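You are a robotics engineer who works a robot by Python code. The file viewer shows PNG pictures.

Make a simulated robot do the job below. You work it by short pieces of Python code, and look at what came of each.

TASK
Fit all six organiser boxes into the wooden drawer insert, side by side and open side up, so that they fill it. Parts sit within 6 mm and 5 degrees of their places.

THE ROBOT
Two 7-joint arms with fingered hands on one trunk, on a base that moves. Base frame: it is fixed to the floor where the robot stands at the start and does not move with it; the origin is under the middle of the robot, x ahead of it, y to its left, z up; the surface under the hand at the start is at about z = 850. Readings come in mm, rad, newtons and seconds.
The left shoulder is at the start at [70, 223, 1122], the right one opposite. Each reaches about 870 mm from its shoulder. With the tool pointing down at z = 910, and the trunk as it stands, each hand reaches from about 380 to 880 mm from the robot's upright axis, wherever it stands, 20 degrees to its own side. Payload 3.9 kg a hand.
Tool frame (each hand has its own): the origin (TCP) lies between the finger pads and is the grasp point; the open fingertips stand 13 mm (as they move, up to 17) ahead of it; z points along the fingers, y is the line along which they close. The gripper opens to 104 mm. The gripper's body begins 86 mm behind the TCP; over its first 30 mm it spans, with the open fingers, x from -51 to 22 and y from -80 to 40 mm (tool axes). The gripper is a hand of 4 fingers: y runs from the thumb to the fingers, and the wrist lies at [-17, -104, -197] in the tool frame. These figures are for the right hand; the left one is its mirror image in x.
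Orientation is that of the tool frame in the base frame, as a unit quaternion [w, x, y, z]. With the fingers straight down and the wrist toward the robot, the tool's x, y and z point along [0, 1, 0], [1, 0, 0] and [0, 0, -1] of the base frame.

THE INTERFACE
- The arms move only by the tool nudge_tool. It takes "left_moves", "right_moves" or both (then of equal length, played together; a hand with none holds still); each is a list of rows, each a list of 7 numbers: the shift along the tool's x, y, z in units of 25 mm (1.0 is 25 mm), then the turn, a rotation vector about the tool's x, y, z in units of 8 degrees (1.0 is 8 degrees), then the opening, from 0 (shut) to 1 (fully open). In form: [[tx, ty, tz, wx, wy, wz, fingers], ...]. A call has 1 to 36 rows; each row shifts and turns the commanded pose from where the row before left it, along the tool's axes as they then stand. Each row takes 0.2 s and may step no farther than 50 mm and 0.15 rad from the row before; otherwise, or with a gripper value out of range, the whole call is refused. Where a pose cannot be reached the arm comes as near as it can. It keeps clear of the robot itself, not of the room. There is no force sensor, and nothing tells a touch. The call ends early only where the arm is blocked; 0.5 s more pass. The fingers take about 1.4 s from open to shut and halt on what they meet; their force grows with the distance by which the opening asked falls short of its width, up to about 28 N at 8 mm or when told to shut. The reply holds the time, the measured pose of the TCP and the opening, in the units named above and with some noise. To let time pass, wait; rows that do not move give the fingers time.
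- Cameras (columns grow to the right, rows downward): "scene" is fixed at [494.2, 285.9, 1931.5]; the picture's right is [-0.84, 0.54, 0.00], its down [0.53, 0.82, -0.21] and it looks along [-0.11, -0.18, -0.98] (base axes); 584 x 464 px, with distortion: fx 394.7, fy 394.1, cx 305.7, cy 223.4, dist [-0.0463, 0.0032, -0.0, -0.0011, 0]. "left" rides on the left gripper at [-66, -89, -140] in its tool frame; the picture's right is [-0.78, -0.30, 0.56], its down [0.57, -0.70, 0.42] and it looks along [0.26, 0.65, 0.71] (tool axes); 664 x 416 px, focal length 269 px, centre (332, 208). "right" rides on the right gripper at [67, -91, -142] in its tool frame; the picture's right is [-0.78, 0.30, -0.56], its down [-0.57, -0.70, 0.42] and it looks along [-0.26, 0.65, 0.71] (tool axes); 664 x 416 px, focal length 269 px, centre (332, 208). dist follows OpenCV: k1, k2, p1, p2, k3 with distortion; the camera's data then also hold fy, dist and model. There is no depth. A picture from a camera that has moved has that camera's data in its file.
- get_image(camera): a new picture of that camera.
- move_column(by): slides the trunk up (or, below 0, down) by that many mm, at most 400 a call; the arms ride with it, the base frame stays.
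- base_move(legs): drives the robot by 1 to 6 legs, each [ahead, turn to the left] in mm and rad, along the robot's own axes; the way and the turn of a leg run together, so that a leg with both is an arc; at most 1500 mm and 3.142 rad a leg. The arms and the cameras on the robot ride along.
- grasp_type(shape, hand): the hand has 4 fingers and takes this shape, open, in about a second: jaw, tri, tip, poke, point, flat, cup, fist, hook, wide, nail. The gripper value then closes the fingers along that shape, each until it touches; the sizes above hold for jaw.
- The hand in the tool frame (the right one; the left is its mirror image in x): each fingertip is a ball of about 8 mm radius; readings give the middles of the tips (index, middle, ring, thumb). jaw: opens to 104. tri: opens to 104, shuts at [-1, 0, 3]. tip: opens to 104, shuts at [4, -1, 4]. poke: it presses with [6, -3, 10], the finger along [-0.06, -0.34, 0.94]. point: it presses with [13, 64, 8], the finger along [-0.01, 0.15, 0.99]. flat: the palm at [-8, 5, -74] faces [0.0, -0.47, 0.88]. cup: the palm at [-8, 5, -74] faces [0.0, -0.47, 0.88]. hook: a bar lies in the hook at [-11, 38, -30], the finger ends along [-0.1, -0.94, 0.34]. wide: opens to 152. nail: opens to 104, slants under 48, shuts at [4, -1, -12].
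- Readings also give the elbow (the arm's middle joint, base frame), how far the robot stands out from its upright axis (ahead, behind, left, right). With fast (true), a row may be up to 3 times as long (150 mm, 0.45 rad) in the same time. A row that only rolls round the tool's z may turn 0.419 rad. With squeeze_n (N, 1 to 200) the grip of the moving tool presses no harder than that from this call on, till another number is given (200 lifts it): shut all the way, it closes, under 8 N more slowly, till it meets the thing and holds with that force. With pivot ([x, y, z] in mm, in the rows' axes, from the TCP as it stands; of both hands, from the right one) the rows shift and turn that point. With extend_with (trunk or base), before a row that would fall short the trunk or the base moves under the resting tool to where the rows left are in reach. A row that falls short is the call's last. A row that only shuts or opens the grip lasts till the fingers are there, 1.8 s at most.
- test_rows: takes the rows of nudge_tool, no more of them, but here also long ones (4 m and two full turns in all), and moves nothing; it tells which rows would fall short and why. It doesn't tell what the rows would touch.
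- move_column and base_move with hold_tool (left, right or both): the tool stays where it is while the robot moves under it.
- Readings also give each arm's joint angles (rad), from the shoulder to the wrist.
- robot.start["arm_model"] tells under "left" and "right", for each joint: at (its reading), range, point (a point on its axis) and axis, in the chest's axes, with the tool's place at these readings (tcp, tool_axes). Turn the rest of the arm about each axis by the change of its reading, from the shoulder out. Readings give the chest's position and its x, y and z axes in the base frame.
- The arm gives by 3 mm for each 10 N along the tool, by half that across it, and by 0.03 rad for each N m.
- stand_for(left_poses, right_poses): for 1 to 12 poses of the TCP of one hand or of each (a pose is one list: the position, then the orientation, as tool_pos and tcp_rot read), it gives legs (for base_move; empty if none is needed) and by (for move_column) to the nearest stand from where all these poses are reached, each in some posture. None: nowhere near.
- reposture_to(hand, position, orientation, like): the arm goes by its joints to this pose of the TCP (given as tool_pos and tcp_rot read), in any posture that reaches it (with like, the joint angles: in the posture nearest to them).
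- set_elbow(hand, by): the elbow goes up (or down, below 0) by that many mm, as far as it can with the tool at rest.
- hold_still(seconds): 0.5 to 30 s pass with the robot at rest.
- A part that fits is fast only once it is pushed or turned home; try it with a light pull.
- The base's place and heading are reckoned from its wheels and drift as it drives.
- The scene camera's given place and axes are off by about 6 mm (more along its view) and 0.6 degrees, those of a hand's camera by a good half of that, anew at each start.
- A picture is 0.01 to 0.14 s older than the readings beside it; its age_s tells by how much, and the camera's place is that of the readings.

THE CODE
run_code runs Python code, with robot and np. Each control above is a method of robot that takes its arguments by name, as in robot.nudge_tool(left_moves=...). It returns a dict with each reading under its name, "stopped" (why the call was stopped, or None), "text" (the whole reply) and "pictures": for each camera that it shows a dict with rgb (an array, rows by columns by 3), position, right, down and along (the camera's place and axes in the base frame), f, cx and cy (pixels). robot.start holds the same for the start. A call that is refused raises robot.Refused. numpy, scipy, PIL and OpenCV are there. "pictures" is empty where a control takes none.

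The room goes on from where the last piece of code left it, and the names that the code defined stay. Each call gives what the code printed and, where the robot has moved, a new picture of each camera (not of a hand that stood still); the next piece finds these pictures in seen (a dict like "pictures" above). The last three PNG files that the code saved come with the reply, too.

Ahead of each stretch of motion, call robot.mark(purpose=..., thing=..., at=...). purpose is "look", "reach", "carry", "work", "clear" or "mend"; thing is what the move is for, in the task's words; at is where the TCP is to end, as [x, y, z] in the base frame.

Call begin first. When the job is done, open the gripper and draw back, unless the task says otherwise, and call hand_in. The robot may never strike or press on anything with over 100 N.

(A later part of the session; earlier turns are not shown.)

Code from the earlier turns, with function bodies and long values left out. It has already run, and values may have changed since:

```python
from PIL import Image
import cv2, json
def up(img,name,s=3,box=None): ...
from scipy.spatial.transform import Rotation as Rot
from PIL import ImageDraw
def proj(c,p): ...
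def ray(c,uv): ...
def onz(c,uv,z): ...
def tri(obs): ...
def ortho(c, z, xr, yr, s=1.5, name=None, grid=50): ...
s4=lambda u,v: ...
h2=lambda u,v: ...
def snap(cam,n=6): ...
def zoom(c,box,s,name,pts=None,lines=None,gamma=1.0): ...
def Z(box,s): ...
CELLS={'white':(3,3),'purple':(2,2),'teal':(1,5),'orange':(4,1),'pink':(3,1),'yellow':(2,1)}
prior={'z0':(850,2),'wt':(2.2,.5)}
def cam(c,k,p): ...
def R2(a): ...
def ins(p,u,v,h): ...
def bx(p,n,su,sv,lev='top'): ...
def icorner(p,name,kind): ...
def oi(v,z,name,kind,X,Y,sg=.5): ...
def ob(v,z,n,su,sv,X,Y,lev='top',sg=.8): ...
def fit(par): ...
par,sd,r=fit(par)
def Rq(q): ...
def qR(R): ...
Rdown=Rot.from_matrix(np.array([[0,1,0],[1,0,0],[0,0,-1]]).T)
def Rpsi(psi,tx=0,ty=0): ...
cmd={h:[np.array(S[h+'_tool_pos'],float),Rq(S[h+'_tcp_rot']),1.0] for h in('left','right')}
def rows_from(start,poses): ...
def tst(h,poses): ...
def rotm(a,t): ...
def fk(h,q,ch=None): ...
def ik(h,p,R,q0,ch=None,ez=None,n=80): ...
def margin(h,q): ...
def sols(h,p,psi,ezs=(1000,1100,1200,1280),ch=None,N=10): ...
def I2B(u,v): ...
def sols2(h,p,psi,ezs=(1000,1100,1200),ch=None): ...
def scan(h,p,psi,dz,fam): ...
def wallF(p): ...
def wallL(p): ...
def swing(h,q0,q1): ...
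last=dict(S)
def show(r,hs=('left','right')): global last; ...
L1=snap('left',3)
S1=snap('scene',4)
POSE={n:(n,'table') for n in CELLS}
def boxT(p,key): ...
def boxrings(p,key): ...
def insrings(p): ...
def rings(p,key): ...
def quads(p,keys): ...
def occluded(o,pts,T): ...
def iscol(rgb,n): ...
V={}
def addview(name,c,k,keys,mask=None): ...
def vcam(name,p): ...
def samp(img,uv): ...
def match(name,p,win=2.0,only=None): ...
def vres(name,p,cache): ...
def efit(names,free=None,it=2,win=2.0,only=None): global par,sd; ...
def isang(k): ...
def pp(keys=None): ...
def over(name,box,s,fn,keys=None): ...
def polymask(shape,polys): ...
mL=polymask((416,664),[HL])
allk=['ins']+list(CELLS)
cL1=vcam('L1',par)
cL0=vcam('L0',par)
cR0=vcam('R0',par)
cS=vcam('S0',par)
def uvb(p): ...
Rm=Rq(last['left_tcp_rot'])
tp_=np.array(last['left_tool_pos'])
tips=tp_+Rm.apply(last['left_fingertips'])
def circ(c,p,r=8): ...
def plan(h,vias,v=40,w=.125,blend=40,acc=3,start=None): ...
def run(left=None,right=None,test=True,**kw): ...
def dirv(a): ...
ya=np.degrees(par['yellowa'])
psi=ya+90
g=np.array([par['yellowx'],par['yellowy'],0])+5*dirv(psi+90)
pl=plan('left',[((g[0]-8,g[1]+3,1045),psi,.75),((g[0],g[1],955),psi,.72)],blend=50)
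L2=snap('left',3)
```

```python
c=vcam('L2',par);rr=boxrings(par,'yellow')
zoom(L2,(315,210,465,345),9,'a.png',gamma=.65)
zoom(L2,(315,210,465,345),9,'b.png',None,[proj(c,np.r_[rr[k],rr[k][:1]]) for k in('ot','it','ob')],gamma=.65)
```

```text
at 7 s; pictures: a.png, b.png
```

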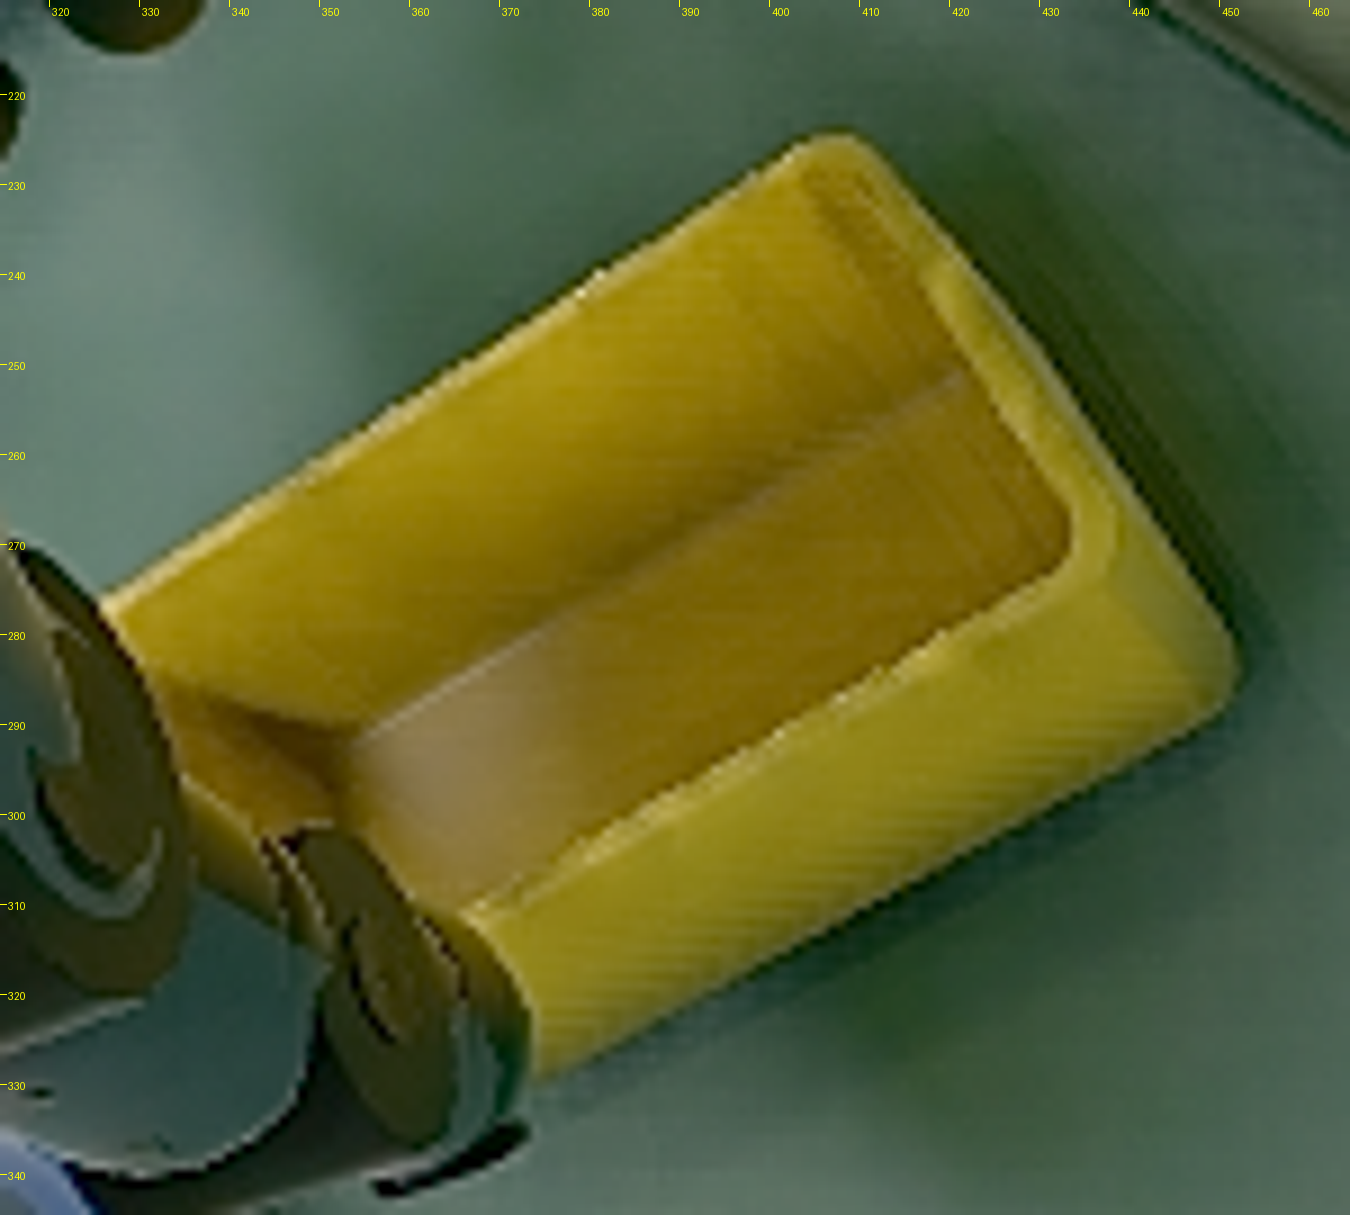

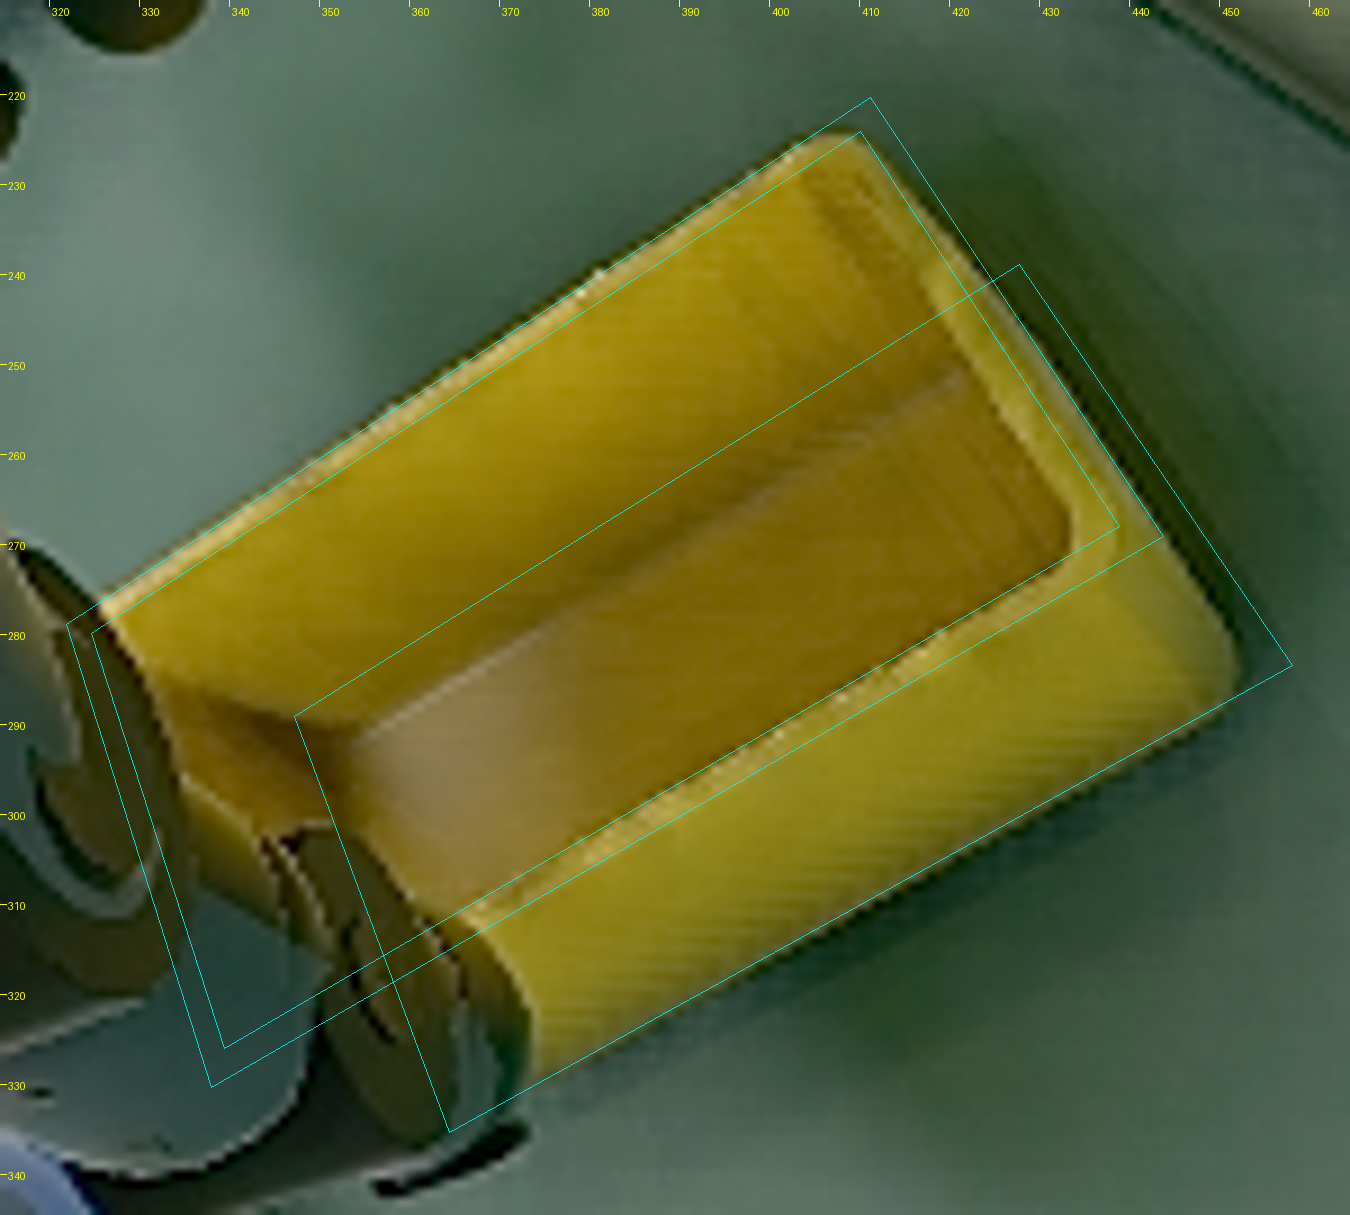

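```python
import inspect
def match(name,p,win=2.0,only=None):
    v=V[name];c=vcam(name,p);T=quads(p,v['keys']);H,W=v['img'].shape[:2];M=[]
    offs=np.arange(-win-1.5,win+1.51,.25)
    for key in (only or v['keys']):
        r=rings(p,key);N=len(r['ot']);n='ins' if key=='ins' else POSE[key][0]
        for i in range(N):
            j=(i+1)%N;e=r['ot'][j]-r['ot'][i];Ln=np.linalg.norm(e)
            out=r['ot'][i]-r['it'][i];out=out-e*(out@e)/Ln**2;out/=np.linalg.norm(out)
            dv=c['position']-(r['ot'][i]+r['ot'][j])/2;D=np.linalg.norm(dv);facing=dv@out/D
            if key=='ins': kinds=['ot','it','if'] if facing<-.12 else (['ot','it','ob'] if facing>.12 else ['ot','it'])
            else:
                near=v['k']!='S' and D<(300 if v['k']=='L' else 220)
                rim='it' if near else 'mid'
                kinds=['ot'] if facing<-0.01 else ([rim,'ob'] if facing>.1 else ([rim] if v['k']!='S' else []))
                if v.get('crowd') and key in v['crowd'] and facing<-.01 and not near: kinds=['mid']
            for kd in kinds:
                A,B=r[kd][i],r[kd][j]
                if min((A-c['position'])@c['along'],(B-c['position'])@c['along'])<20: continue
                pa,pb=proj(c,[A,B]);ns=int(np.clip(np.linalg.norm(pb-pa)/9,2,16));m=min(9/Ln,.3)
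                ss=m+(1-2*m)*(np.arange(ns)+.5)/ns;X=A+ss[:,None]*(B-A)
                oc=occluded(c['position'],X+[0,0,.6],T)|occluded(c['position'],X+[0,0,.6]+4*e/Ln,T)|occluded(c['position'],X+[0,0,.6]-4*e/Ln,T)
                for s_,x,o_ in zip(ss,X,oc):
                    if o_: continue
                    u0,u1,u2=proj(c,[x,x+e/Ln,x+out]);t=(u1-u0)/np.linalg.norm(u1-u0);nn=np.array([-t[1],t[0]])
                    if (u2-u0)@nn<0: nn=-nn
                    if not(5<u0[0]<W-6 and 5<u0[1]<H-6): continue
                    if v['mask'] is not None and v['mask'][int(u0[1]),int(u0[0])]: continue
                    pr=samp(v['img'],u0+offs[:,None,None]*nn+np.arange(-3,3.1,1)[None,:,None]*t).mean(1);lum=pr@[.3,.55,.15]
                    if kd=='mid':
                        g=np.r_[np.zeros(6),2*lum[6:-6]-lum[12:]-lum[:-12],np.zeros(6)];thr=8
                    elif kd=='it' and key!='ins':
                        g=np.r_[np.zeros(2),lum[4:]-lum[:-4],np.zeros(2)];thr=5
                    else:
                        g=np.r_[np.zeros(2),np.linalg.norm(pr[4:]-pr[:-4],axis=1),np.zeros(2)];thr=12
                    ok=np.abs(offs)<=win;k=np.argmax(np.where(ok,g,-1))
                    if g[k]<thr or abs(offs[k])>=win-.01: continue
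                    lo=k;hi=k
                    while lo>0 and g[lo-1]>.7*g[k] and k-lo<5: lo-=1
                    while hi<len(g)-1 and g[hi+1]>.7*g[k] and hi-k<5: hi+=1
                    w=g[lo:hi+1]-.7*g[k];o=(w*offs[lo:hi+1]).sum()/w.sum()
                    sgn={'ot':-1,'ob':-1,'it':1,'if':1,'mid':0}[kd]
                    cc=samp(v['img'],np.array([u0+(o+sgn*1.3)*nn,u0+(o+sgn*2.5)*nn]))
                    if not iscol(cc*1.3,n).any(): continue
                    sg={'ot':.35,'it':.4,'if':.7,'ob':.8,'mid':.5}[kd]
                    M.append((key,kd,i,j,s_,u0+o*nn,nn,sg))
    G={}
    for m in M: G.setdefault((m[0],m[1]),[]).append(m)
    v['M']={k:[np.array([m[a] for m in g]) for a in range(2,8)] for k,g in G.items()}
    return len(M)
for n in CELLS: prior[n+'h']=(0,.4)
prior['L2']=(0,6);prior['R2']=(0,6);prior['S2']=(0,12)
par['yellowx']-=1.6;par['yellowy']+=1
efit(['L2'],['yellowx','yellowy','yellowa'],it=2,win=3,only=['yellow'])
efit(list(V),it=3,win=2.5);pp()
c=vcam('L2',par);rr=boxrings(par,'yellow')
zoom(L2,(315,210,465,345),7,'b.png',[u for g in V['L2']['M'].values() for u in g[3]],[proj(c,np.r_[rr[k],rr[k][:1]]) for k in('ot','it','ob')],gamma=.65)
```

```text
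n {'L2': 33} med [0.29]
n {'S0': 201, 'S1': 153, 'L0': 255, 'R0': 117, 'L1': 134, 'L2': 39} med [0.39, 0.4, 0.27, 0.23, 0.27, 0.21]
z0 850.54±2.16 | ix 396.78±1.29 | iy 257.95±1.15 | ia -15.02±0.17 | Li 353.59±1.31 | Wi 202.73±0.76 | t 7.61±0.10 | hi 38.78±1.22 | hf 1.96±1.36 | ny1 75.61±0.56 | ny2 24.78±0.58 | nx 50.24±0.55 | cell 50.28±0.21 | gap 1.17±0.31 | hb 48.42±1.14 | wt 2.78±0.25 | whitex 601.54±1.75 | whitey -140.60±1.83 | whitea -11.96±0.22 | purplex 725.91±1.21 | purpley 327.03±1.19 | purplea -16.50±0.59 | tealx 618.93±1.10 | tealy 356.20±1.15 | teala -7.98±0.25 | orangex 347.41±1.75 | orangey -21.78±1.65 | orangea 4.34±0.34 | pinkx 533.03±2.05 | pinky -254.44±2.21 | pinka -11.32±0.29 | yellowx 679.69±1.25 | yellowy 123.66±1.26 | yellowa -30.81±0.32 | S0 -1.96±3.36 | S1 -0.08±3.44 | S2 8.15±3.48 | S3 0.17±0.18 | S4 -0.08±0.18 | S5 0.15±0.17 | L0 2.61±1.59 | L1 -0.01±1.40 | L2 -11.56±2.06 | L3 -0.05±0.14 | L4 -0.18±0.13 | L5 -0.03±0.15 | R0 -1.93±2.10 | R1 -0.76±1.87 | R2 -5.96±2.43 | R3 0.15±0.21 | R4 -0.27±0.21 | R5 0.28±0.17 | tp 0.97±0.51 | whiteh 0.08±0.35 | purpleh 0.00±0.37 | tealh -0.09±0.38 | orangeh -0.12±0.38 | pinkh 0.23±0.38 | yellowh -0.10±0.34
at 7 s; pictures: b.png
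```

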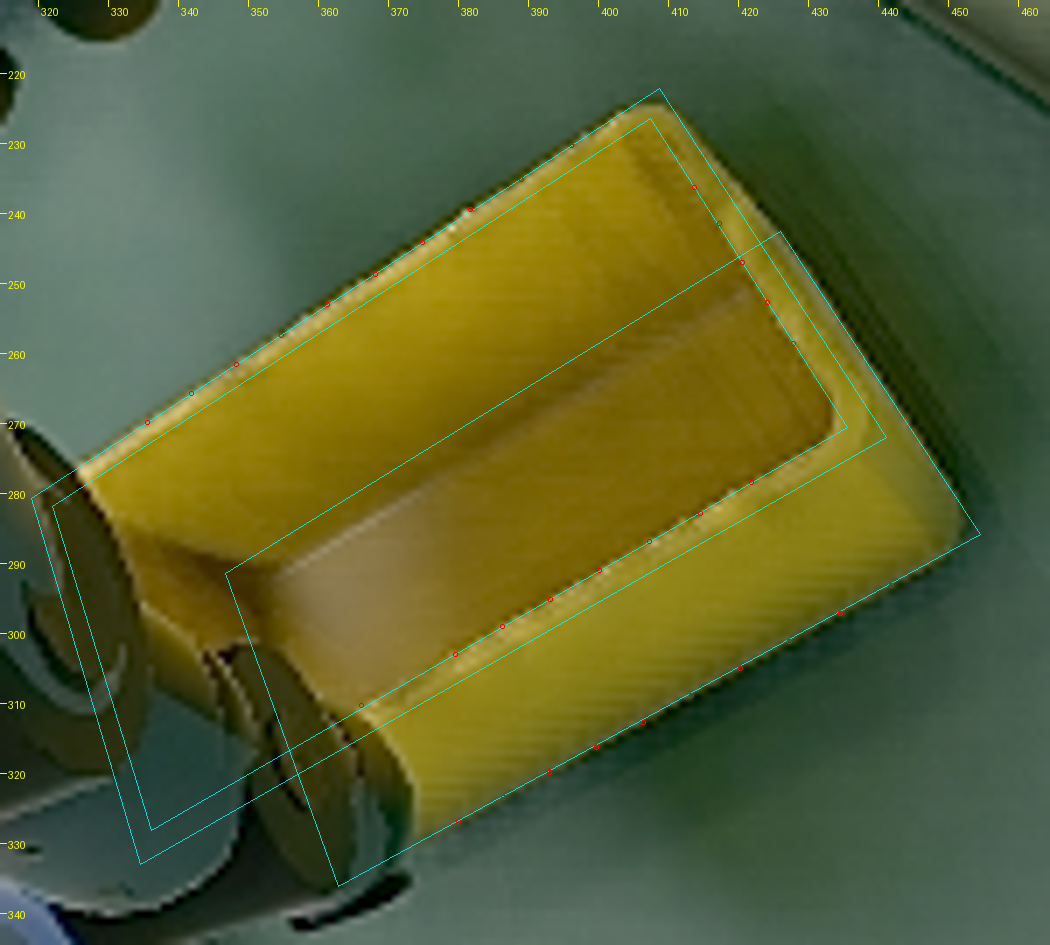

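```python
ya=np.degrees(par['yellowa']);psi=ya+90
g=np.array([par['yellowx'],par['yellowy'],0])+3*dirv(psi+90);g[2]=896.5
pl=plan('left',[(g,psi,.66)],v=25)
pl+=[(g,Rpsi(psi),0.)]
r=run(left=pl,squeeze_n=12)
L3=snap('left',3)
c=cam(L3,'L',par);rr=boxrings(par,'yellow')
tips=np.array(r['left_tool_pos'])+Rq(r['left_tcp_rot']).apply(r['left_fingertips'])
zoom(L3,(260,160,470,360),6,'b.png',None,[proj(c,np.r_[rr[k],rr[k][:1]]) for k in('ot','it','ob')]+[circ(c,t) for t in tips],gamma=.65)
```

```text
stopped None t 10.0 chest [0.4, -1.0, 1121.5]
left [676.4 124.7 895. ] err [-0.7 -0.5 -1.5] [-0.19  0.17  0.07] grip 43.0 q [1.464, 0.672, -1.484, 1.443, 1.061, -1.679, 2.121] elbow [370.5, 300.5, 1136.4]
tips [[-9.4, 27.8, 3.8], [11.5, 28.6, 4.3], [32.1, 27.9, 0.6], [0.5, -31.8, 2.8]]
left [0. 0. 0.] [0.00000000e+00 1.11022302e-16 0.00000000e+00]
at 10 s; pictures: scene, left, b.png
```

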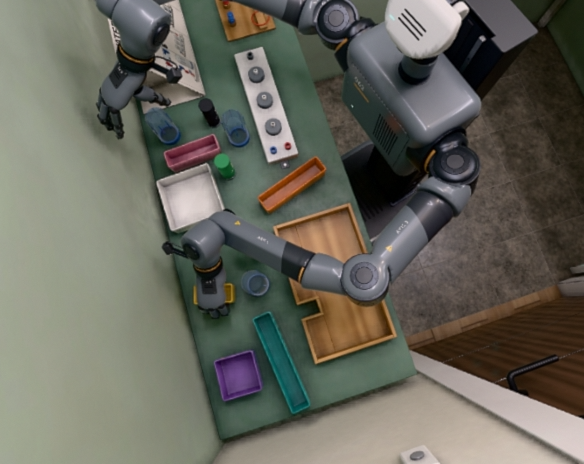

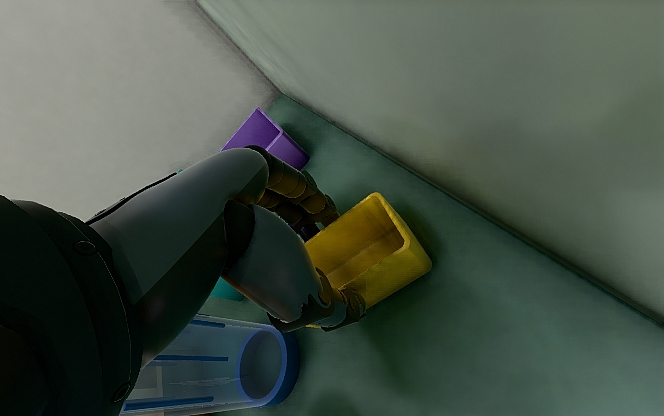

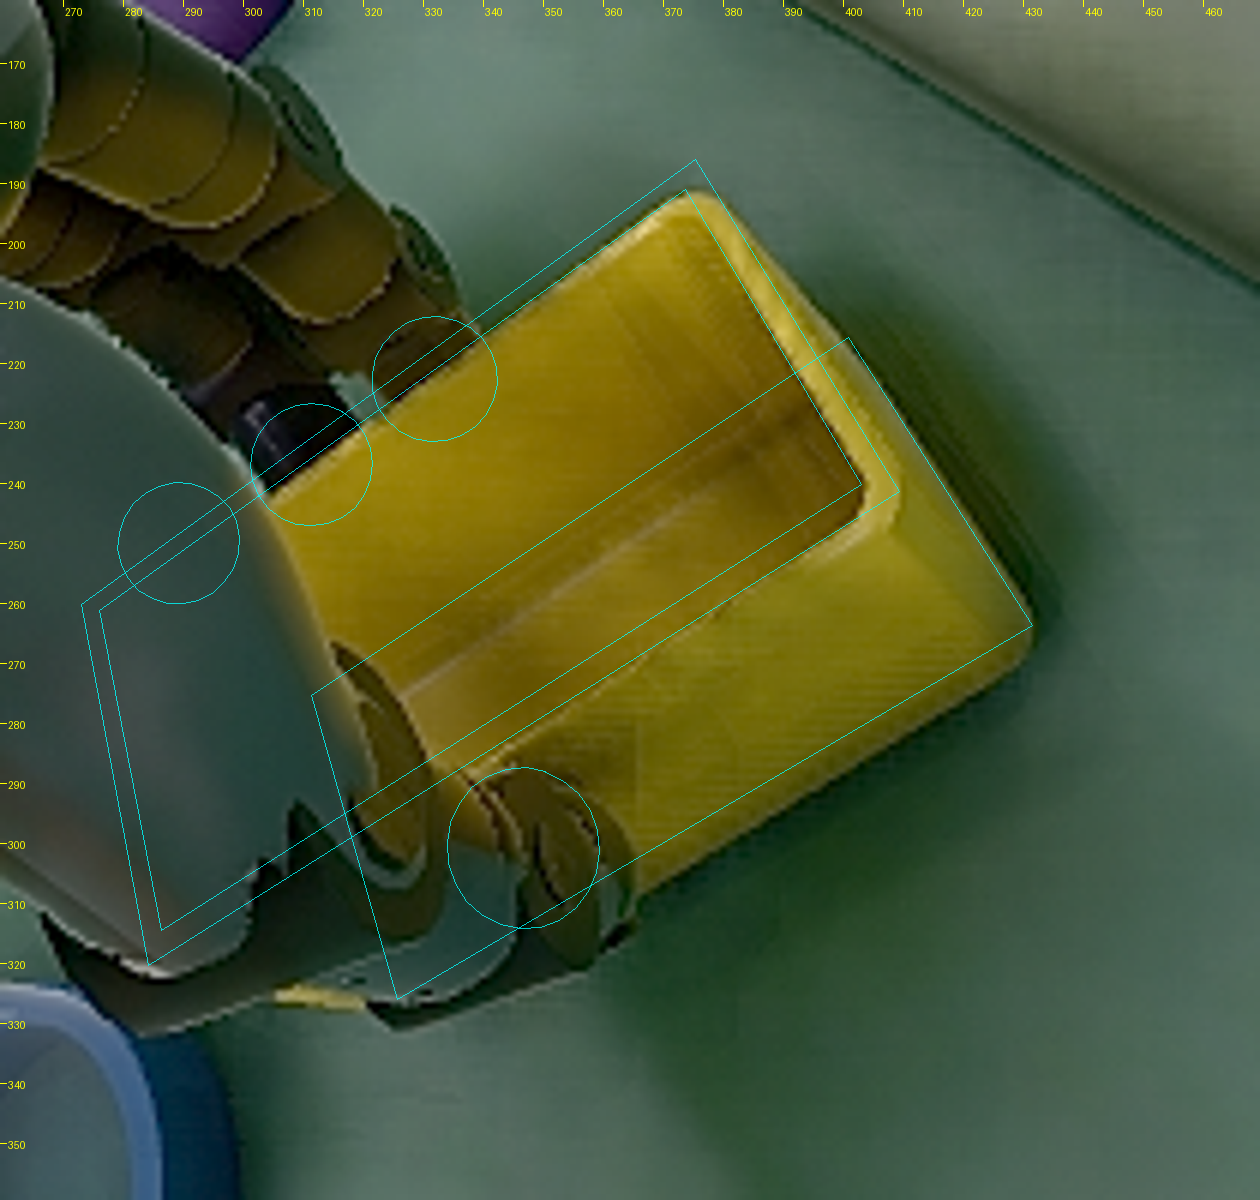

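```python
def newpose(key,n,kind,x,y,a,z=None,rx=0,ry=0):
    POSE[key]=(n,kind);par[key+'x']=x;par[key+'y']=y;par[key+'a']=a
    if kind=='free': par[key+'z']=z;par[key+'rx']=rx;par[key+'ry']=ry
def pk(key): return [key+s for s in(['x','y','a']+(['z','rx','ry'] if POSE[key][1]=='free' else []))]
def overb(name,keys,box,s,fn,r=None,h=None,gamma=.65,kinds=('ot','it','ob')):
    c=vcam(name,par);Ls=[]
    for key in keys:
        rr=rings(par,key)
        for k in kinds:
            if key=='ins' and k=='ob': k='if'
            X=np.r_[rr[k],rr[k][:1]]
            for A,B in zip(X[:-1],X[1:]):
                Y=A+np.linspace(0,1,12)[:,None]*(B-A);Y=Y[(Y-c['position'])@c['along']>20]
                if len(Y)>1: Ls.append(proj(c,Y))
    if r is not None: Ls+=[circ(c,t) for t in np.array(r[h+'_tool_pos'])+Rq(r[h+'_tcp_rot']).apply(r[h+'_fingertips'])]
    zoom(V[name]['c'],box,s,fn,[u for g in V[name].get('M',{}).values() for u in g[3]],Ls,gamma=gamma)
d=-3.3*dirv(psi)
newpose('y1','yellow','table',par['yellowx']+d[0],par['yellowy']+d[1],par['yellowa'])
HL2=[(0,190),(85,210),(180,165),(250,140),(310,168),(342,212),(305,245),(318,265),(335,283),(358,285),(369,310),(360,325),(325,335),(265,335),(225,290),(140,380),(130,416),(0,416)]
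mL2=polymask((416,664),[HL2])
addview('L3',L3,'L',[k for k in allk if k!='yellow']+['y1'],mL2)
efit(['L3'],pk('y1'),it=3,win=3,only=['y1']);pp(pk('y1'))
overb('L3',['y1'],(260,160,470,360),6,'b.png',r,'left')
R_,t_=boxT(par,'y1');print(((tips-t_)@R_).round(1))
```

```text
n {'L3': 25} med [0.39]
y1x 678.08±0.19 | y1y 120.43±0.24 | y1a -29.82±0.58
[[  6.3  30.5  40.5]
 [-14.6  31.6  40. ]
 [-35.2  31.3  43.8]
 [ -4.6 -28.9  41.8]]
at 10 s; pictures: b.png
```

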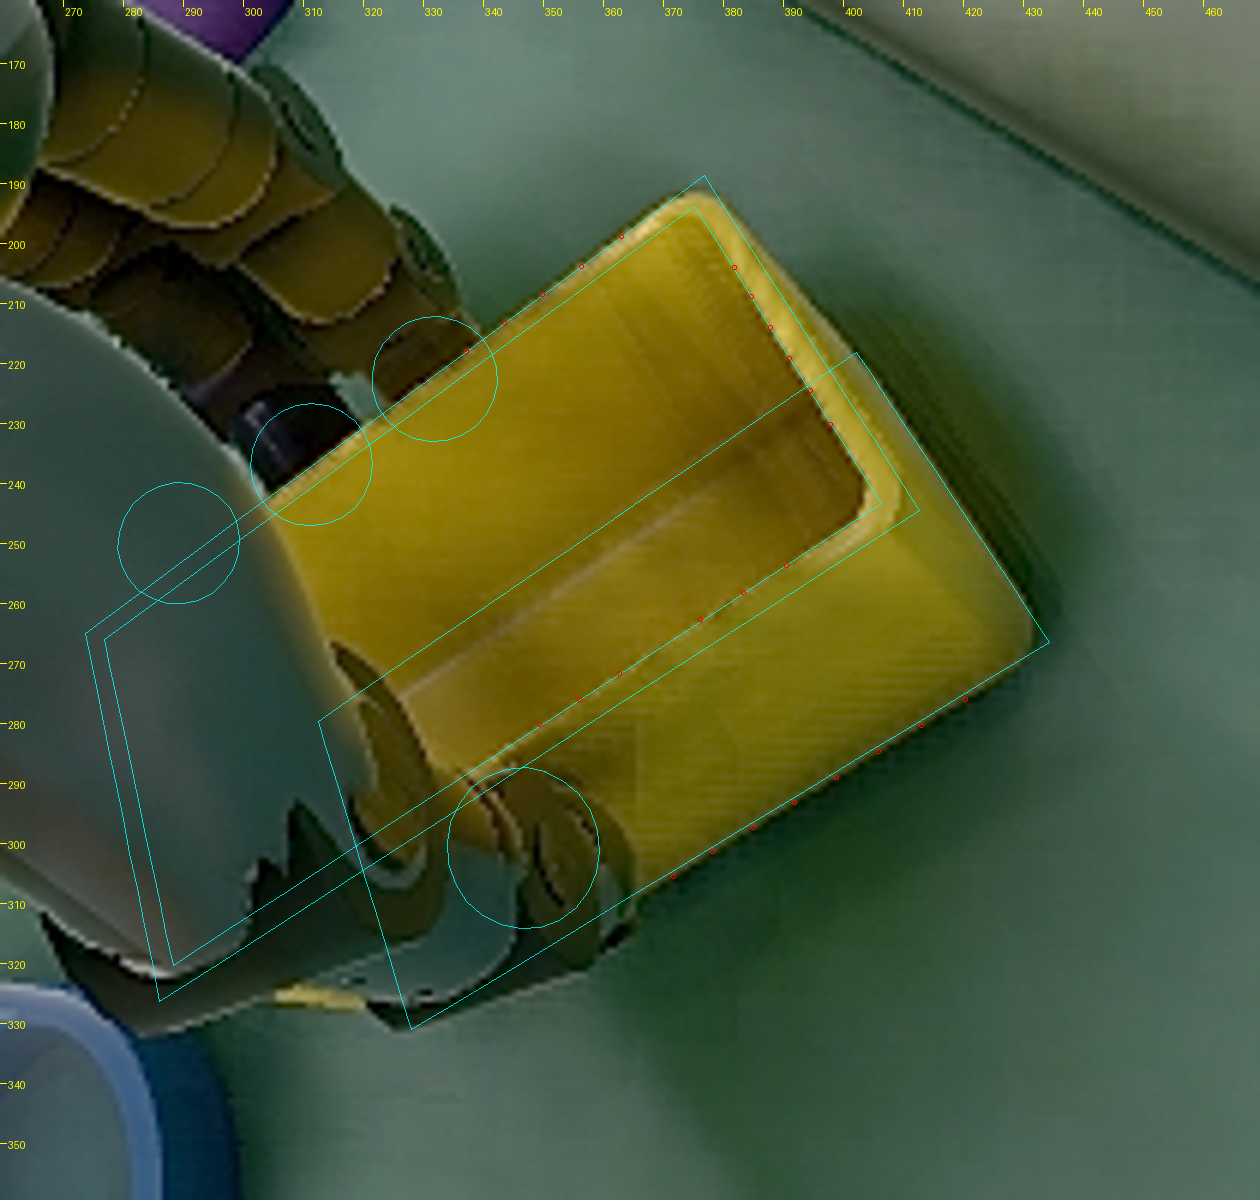

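```python
def inhand(key,r,h):
    R_,t_=boxT(par,key);Rt=Rq(r[h+'_tcp_rot']);pt=np.array(r[h+'_tool_pos'])
    return Rt.inv()*Rot.from_matrix(R_),Rt.inv().apply(t_-pt)
def toolfor(ih,u,v,zb,da):
    Rb=Rot.from_euler('z',par['ia']+np.radians(da));Rt=Rb*ih[0].inv()
    return np.r_[I2B(u,v),zb]-Rt.apply(ih[1]),Rt
ih=inhand('y1',r,'left');print(ih[1],np.degrees((ih[0]*Rot.from_euler('z',90,degrees=True)*Rdown).as_rotvec()))
pT,RT=toolfor(ih,71,126.2,905,-90);print(pT,np.degrees((RT*Rdown.inv()).as_rotvec()))
robot.mark(purpose='carry',thing='yellow organiser box',at=[pT[0],pT[1],902])
p0=cmd['left'][0]
pl=plan('left',[(p0+[0,2,125],psi,0),((610,255,1020),25,0),(pT+[0,0,55],RT,0),(pT,RT,0)],blend=45)
print(len(pl))
r=run(left=pl)
```

```text
[-3.66296609 -2.62118998 44.47074978] [-0.2510134  -0.05177899 -0.92230184]
[501.76153305 364.15497428 949.46198383] [  0.08440775   0.24287447 -15.93973418]
16
stopped None t 13.7 chest [-0.1, -1.1, 1124.1]
left [502.5 363.2 951. ] err [ 0.7 -1.   1.5] [-0.39  0.14 -0.07] grip 0.0 q [1.21, 2.025, -1.374, 2.288, 1.543, -0.644, 0.374] elbow [78.6, 491.6, 1234.3]
tips [[-7.0, 4.7, 4.7], [12.0, 2.4, 3.4], [30.2, 4.2, 0.1], [-0.1, -5.5, 1.7]]
at 14 s; pictures: scene, left
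```

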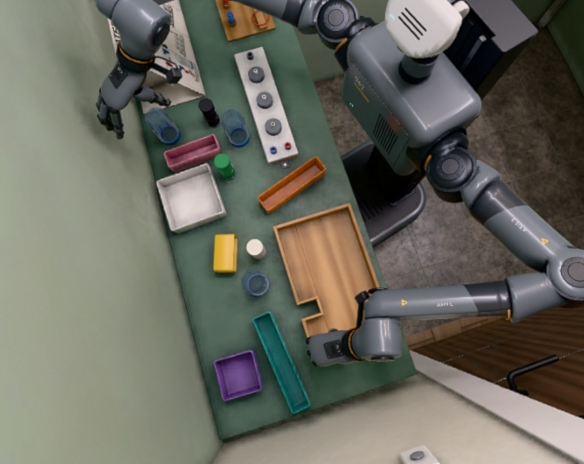

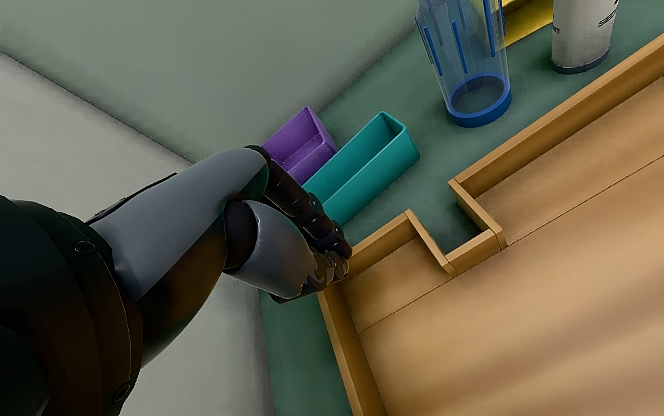

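```python
rh=r
L4=snap('left',3);S2=snap('scene',6)
zoom(S2,(190,205,300,315),11,'a.png')
zoom(L4,(400,0,640,140),6,'b.png',gamma=.8)
c=vcam('L2',par)
pt=np.array([677.7,126.6,953.7]);Rt=Rot.from_rotvec(np.radians([-.19,.17,0]))*Rpsi(np.degrees(par['yellowa'])+90)
t2=pt+Rt.apply([[-11.3, 45.0, 4.6], [10.4, 46.1, 4.0], [33.9, 44.4, 0.6], [0.2, -45.8, 3.0]])
zoom(L2,(260,150,390,355),6,'c.png',None,[circ(c,t) for t in t2],gamma=.5)
```

```text
left [0. 0. 0.] [0. 0. 0.]
scene [0.00000000e+00 5.68434189e-14 0.00000000e+00] [0.00000000e+00 0.00000000e+00 1.11022302e-16]
at 14 s; pictures: a.png, b.png, c.png
```

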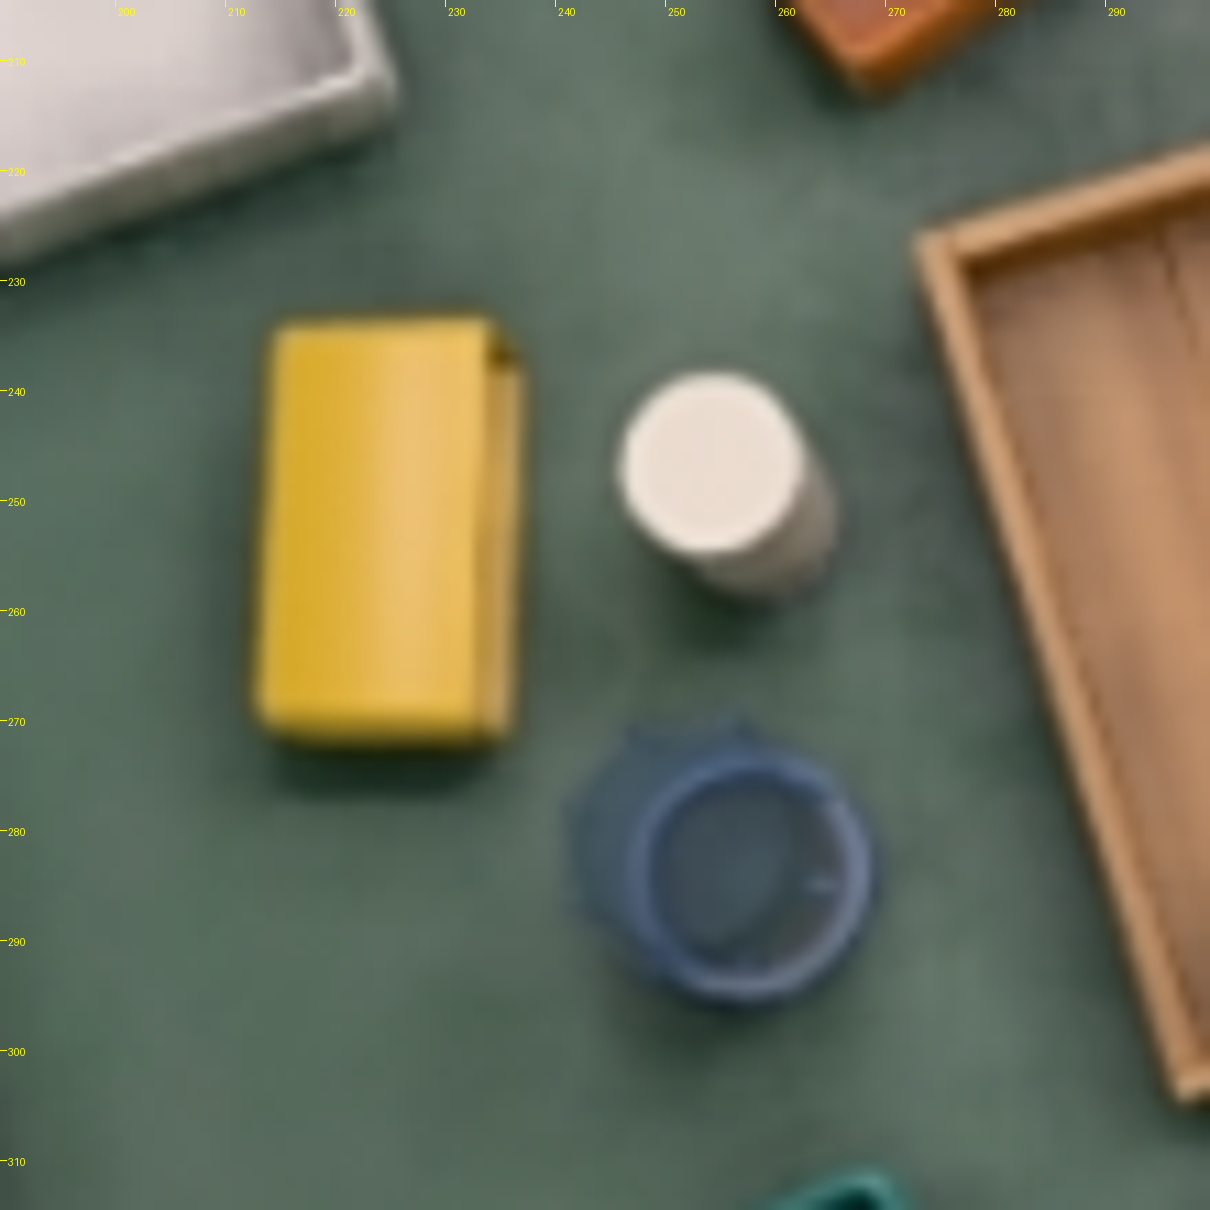

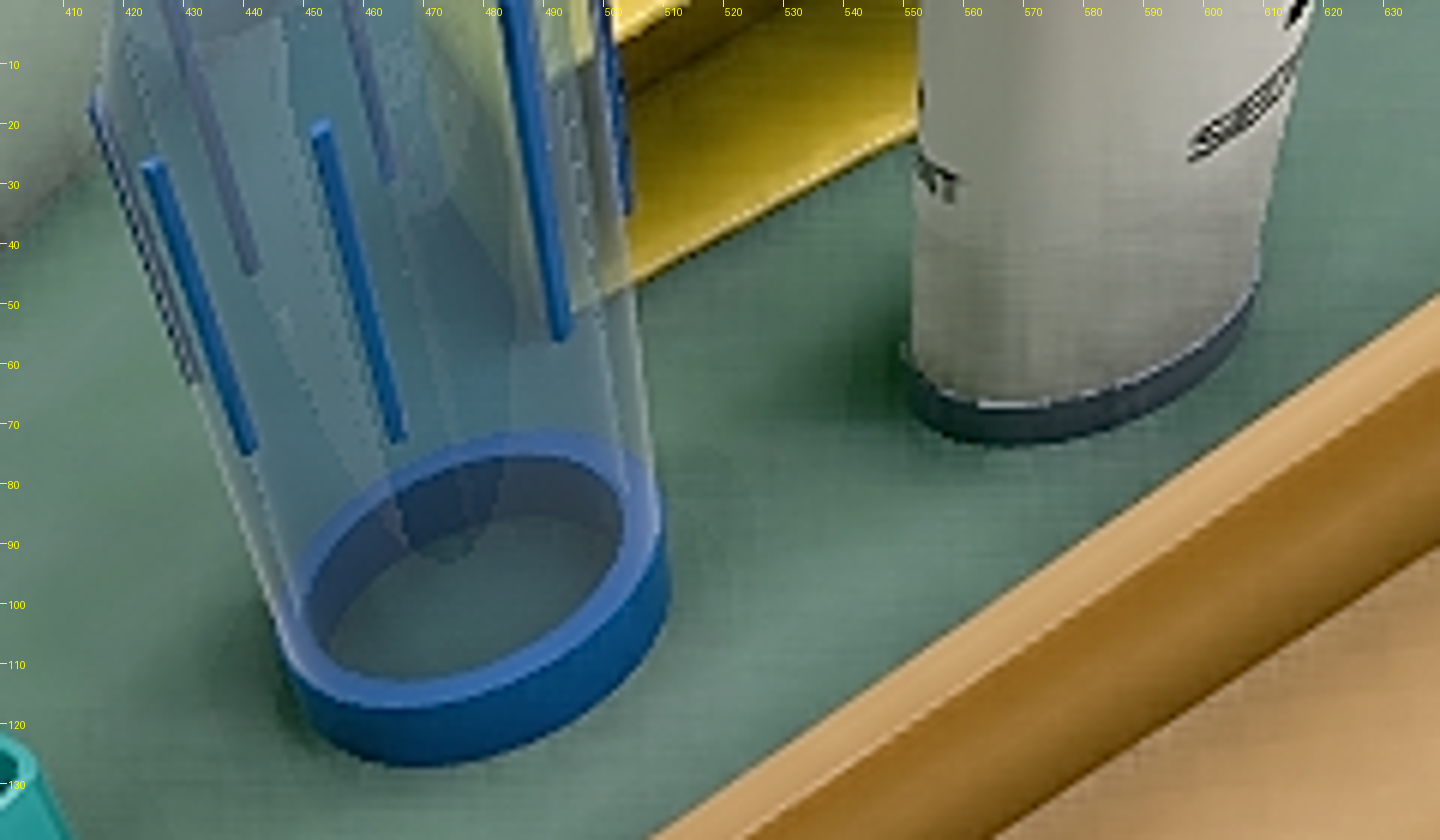

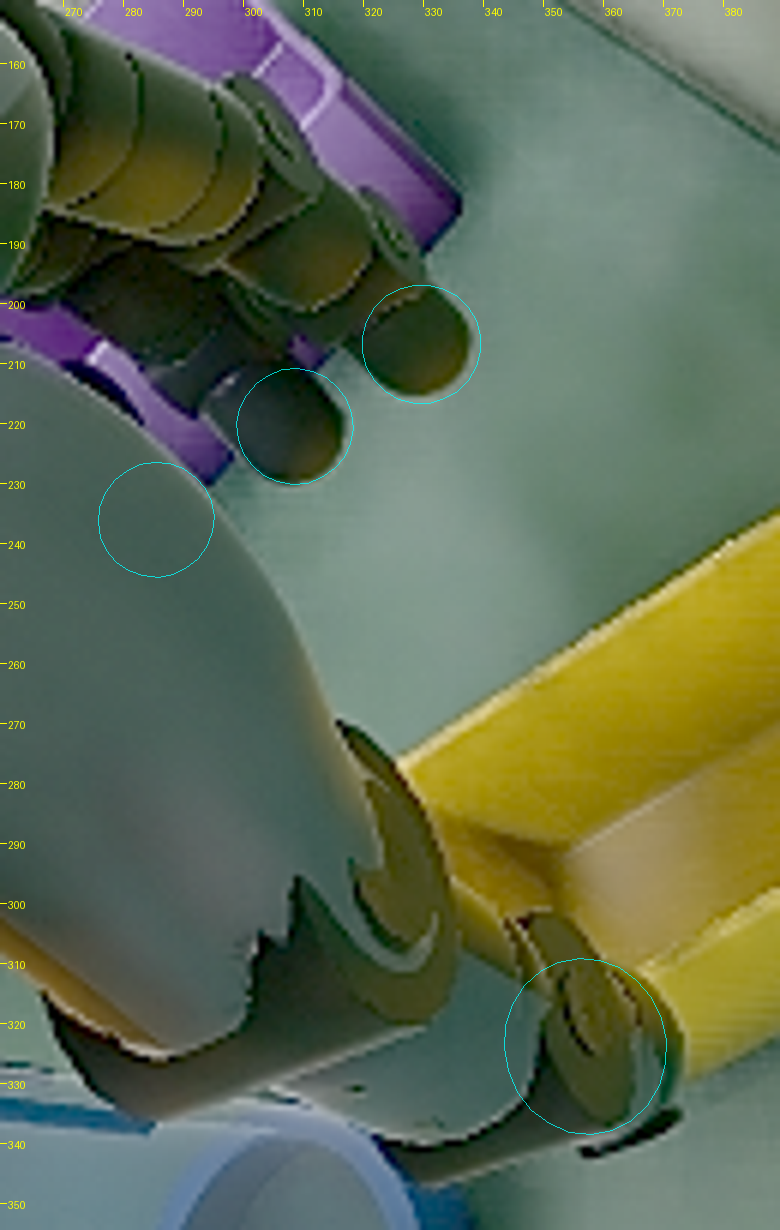

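```python
def toolcam(c,r,h):
    Rt=Rq(r[h+'_tcp_rot']);pt=np.array(r[h+'_tool_pos']);o=dict(c)
    o['position']=Rt.inv().apply(c['position']-pt)
    for k in('right','down','along'):o[k]=Rt.inv().apply(c[k])
    return o
ct=toolcam(cam(L4,'L',par),rh,'left');print(ct['position'])
def sideview(img,ct,x,fn,s=5):
    ys=np.arange(-100,90,1/s);zs=np.arange(-110,25,1/s);Zz,Y=np.meshgrid(zs,ys,indexing='ij')
    uv=proj(ct,np.stack([np.full(Y.size,x),Y.ravel(),Zz.ravel()],1)).astype(np.float32)
    o=cv2.remap((255*(img/255.)**.5).astype(np.uint8),uv[:,0].reshape(Y.shape),uv[:,1].reshape(Y.shape),cv2.INTER_CUBIC)
    im=Image.fromarray(o);d=ImageDraw.Draw(im,'RGBA')
    for y in range(-100,90,10): d.line([((y+100)*s,0),((y+100)*s,im.height)],fill=(255,255,255,50));d.text(((y+100)*s+2,2),str(y),fill='yellow')
    for z_ in range(-110,25,10): d.line([(0,(z_+110)*s),(im.width,(z_+110)*s)],fill=(255,255,255,50));d.text((2,(z_+110)*s),str(z_),fill='yellow')
    im.save(fn)
sideview(L4['rgb'],ct,-15,'a.png');sideview(L3['rgb'],ct,-17,'b.png')
zoom(L4,(200,130,400,330),6,'c.png',gamma=.5)
```

```text
[ -70.96541934  -98.67963333 -145.55846791]
at 14 s; pictures: a.png, b.png, c.png
```

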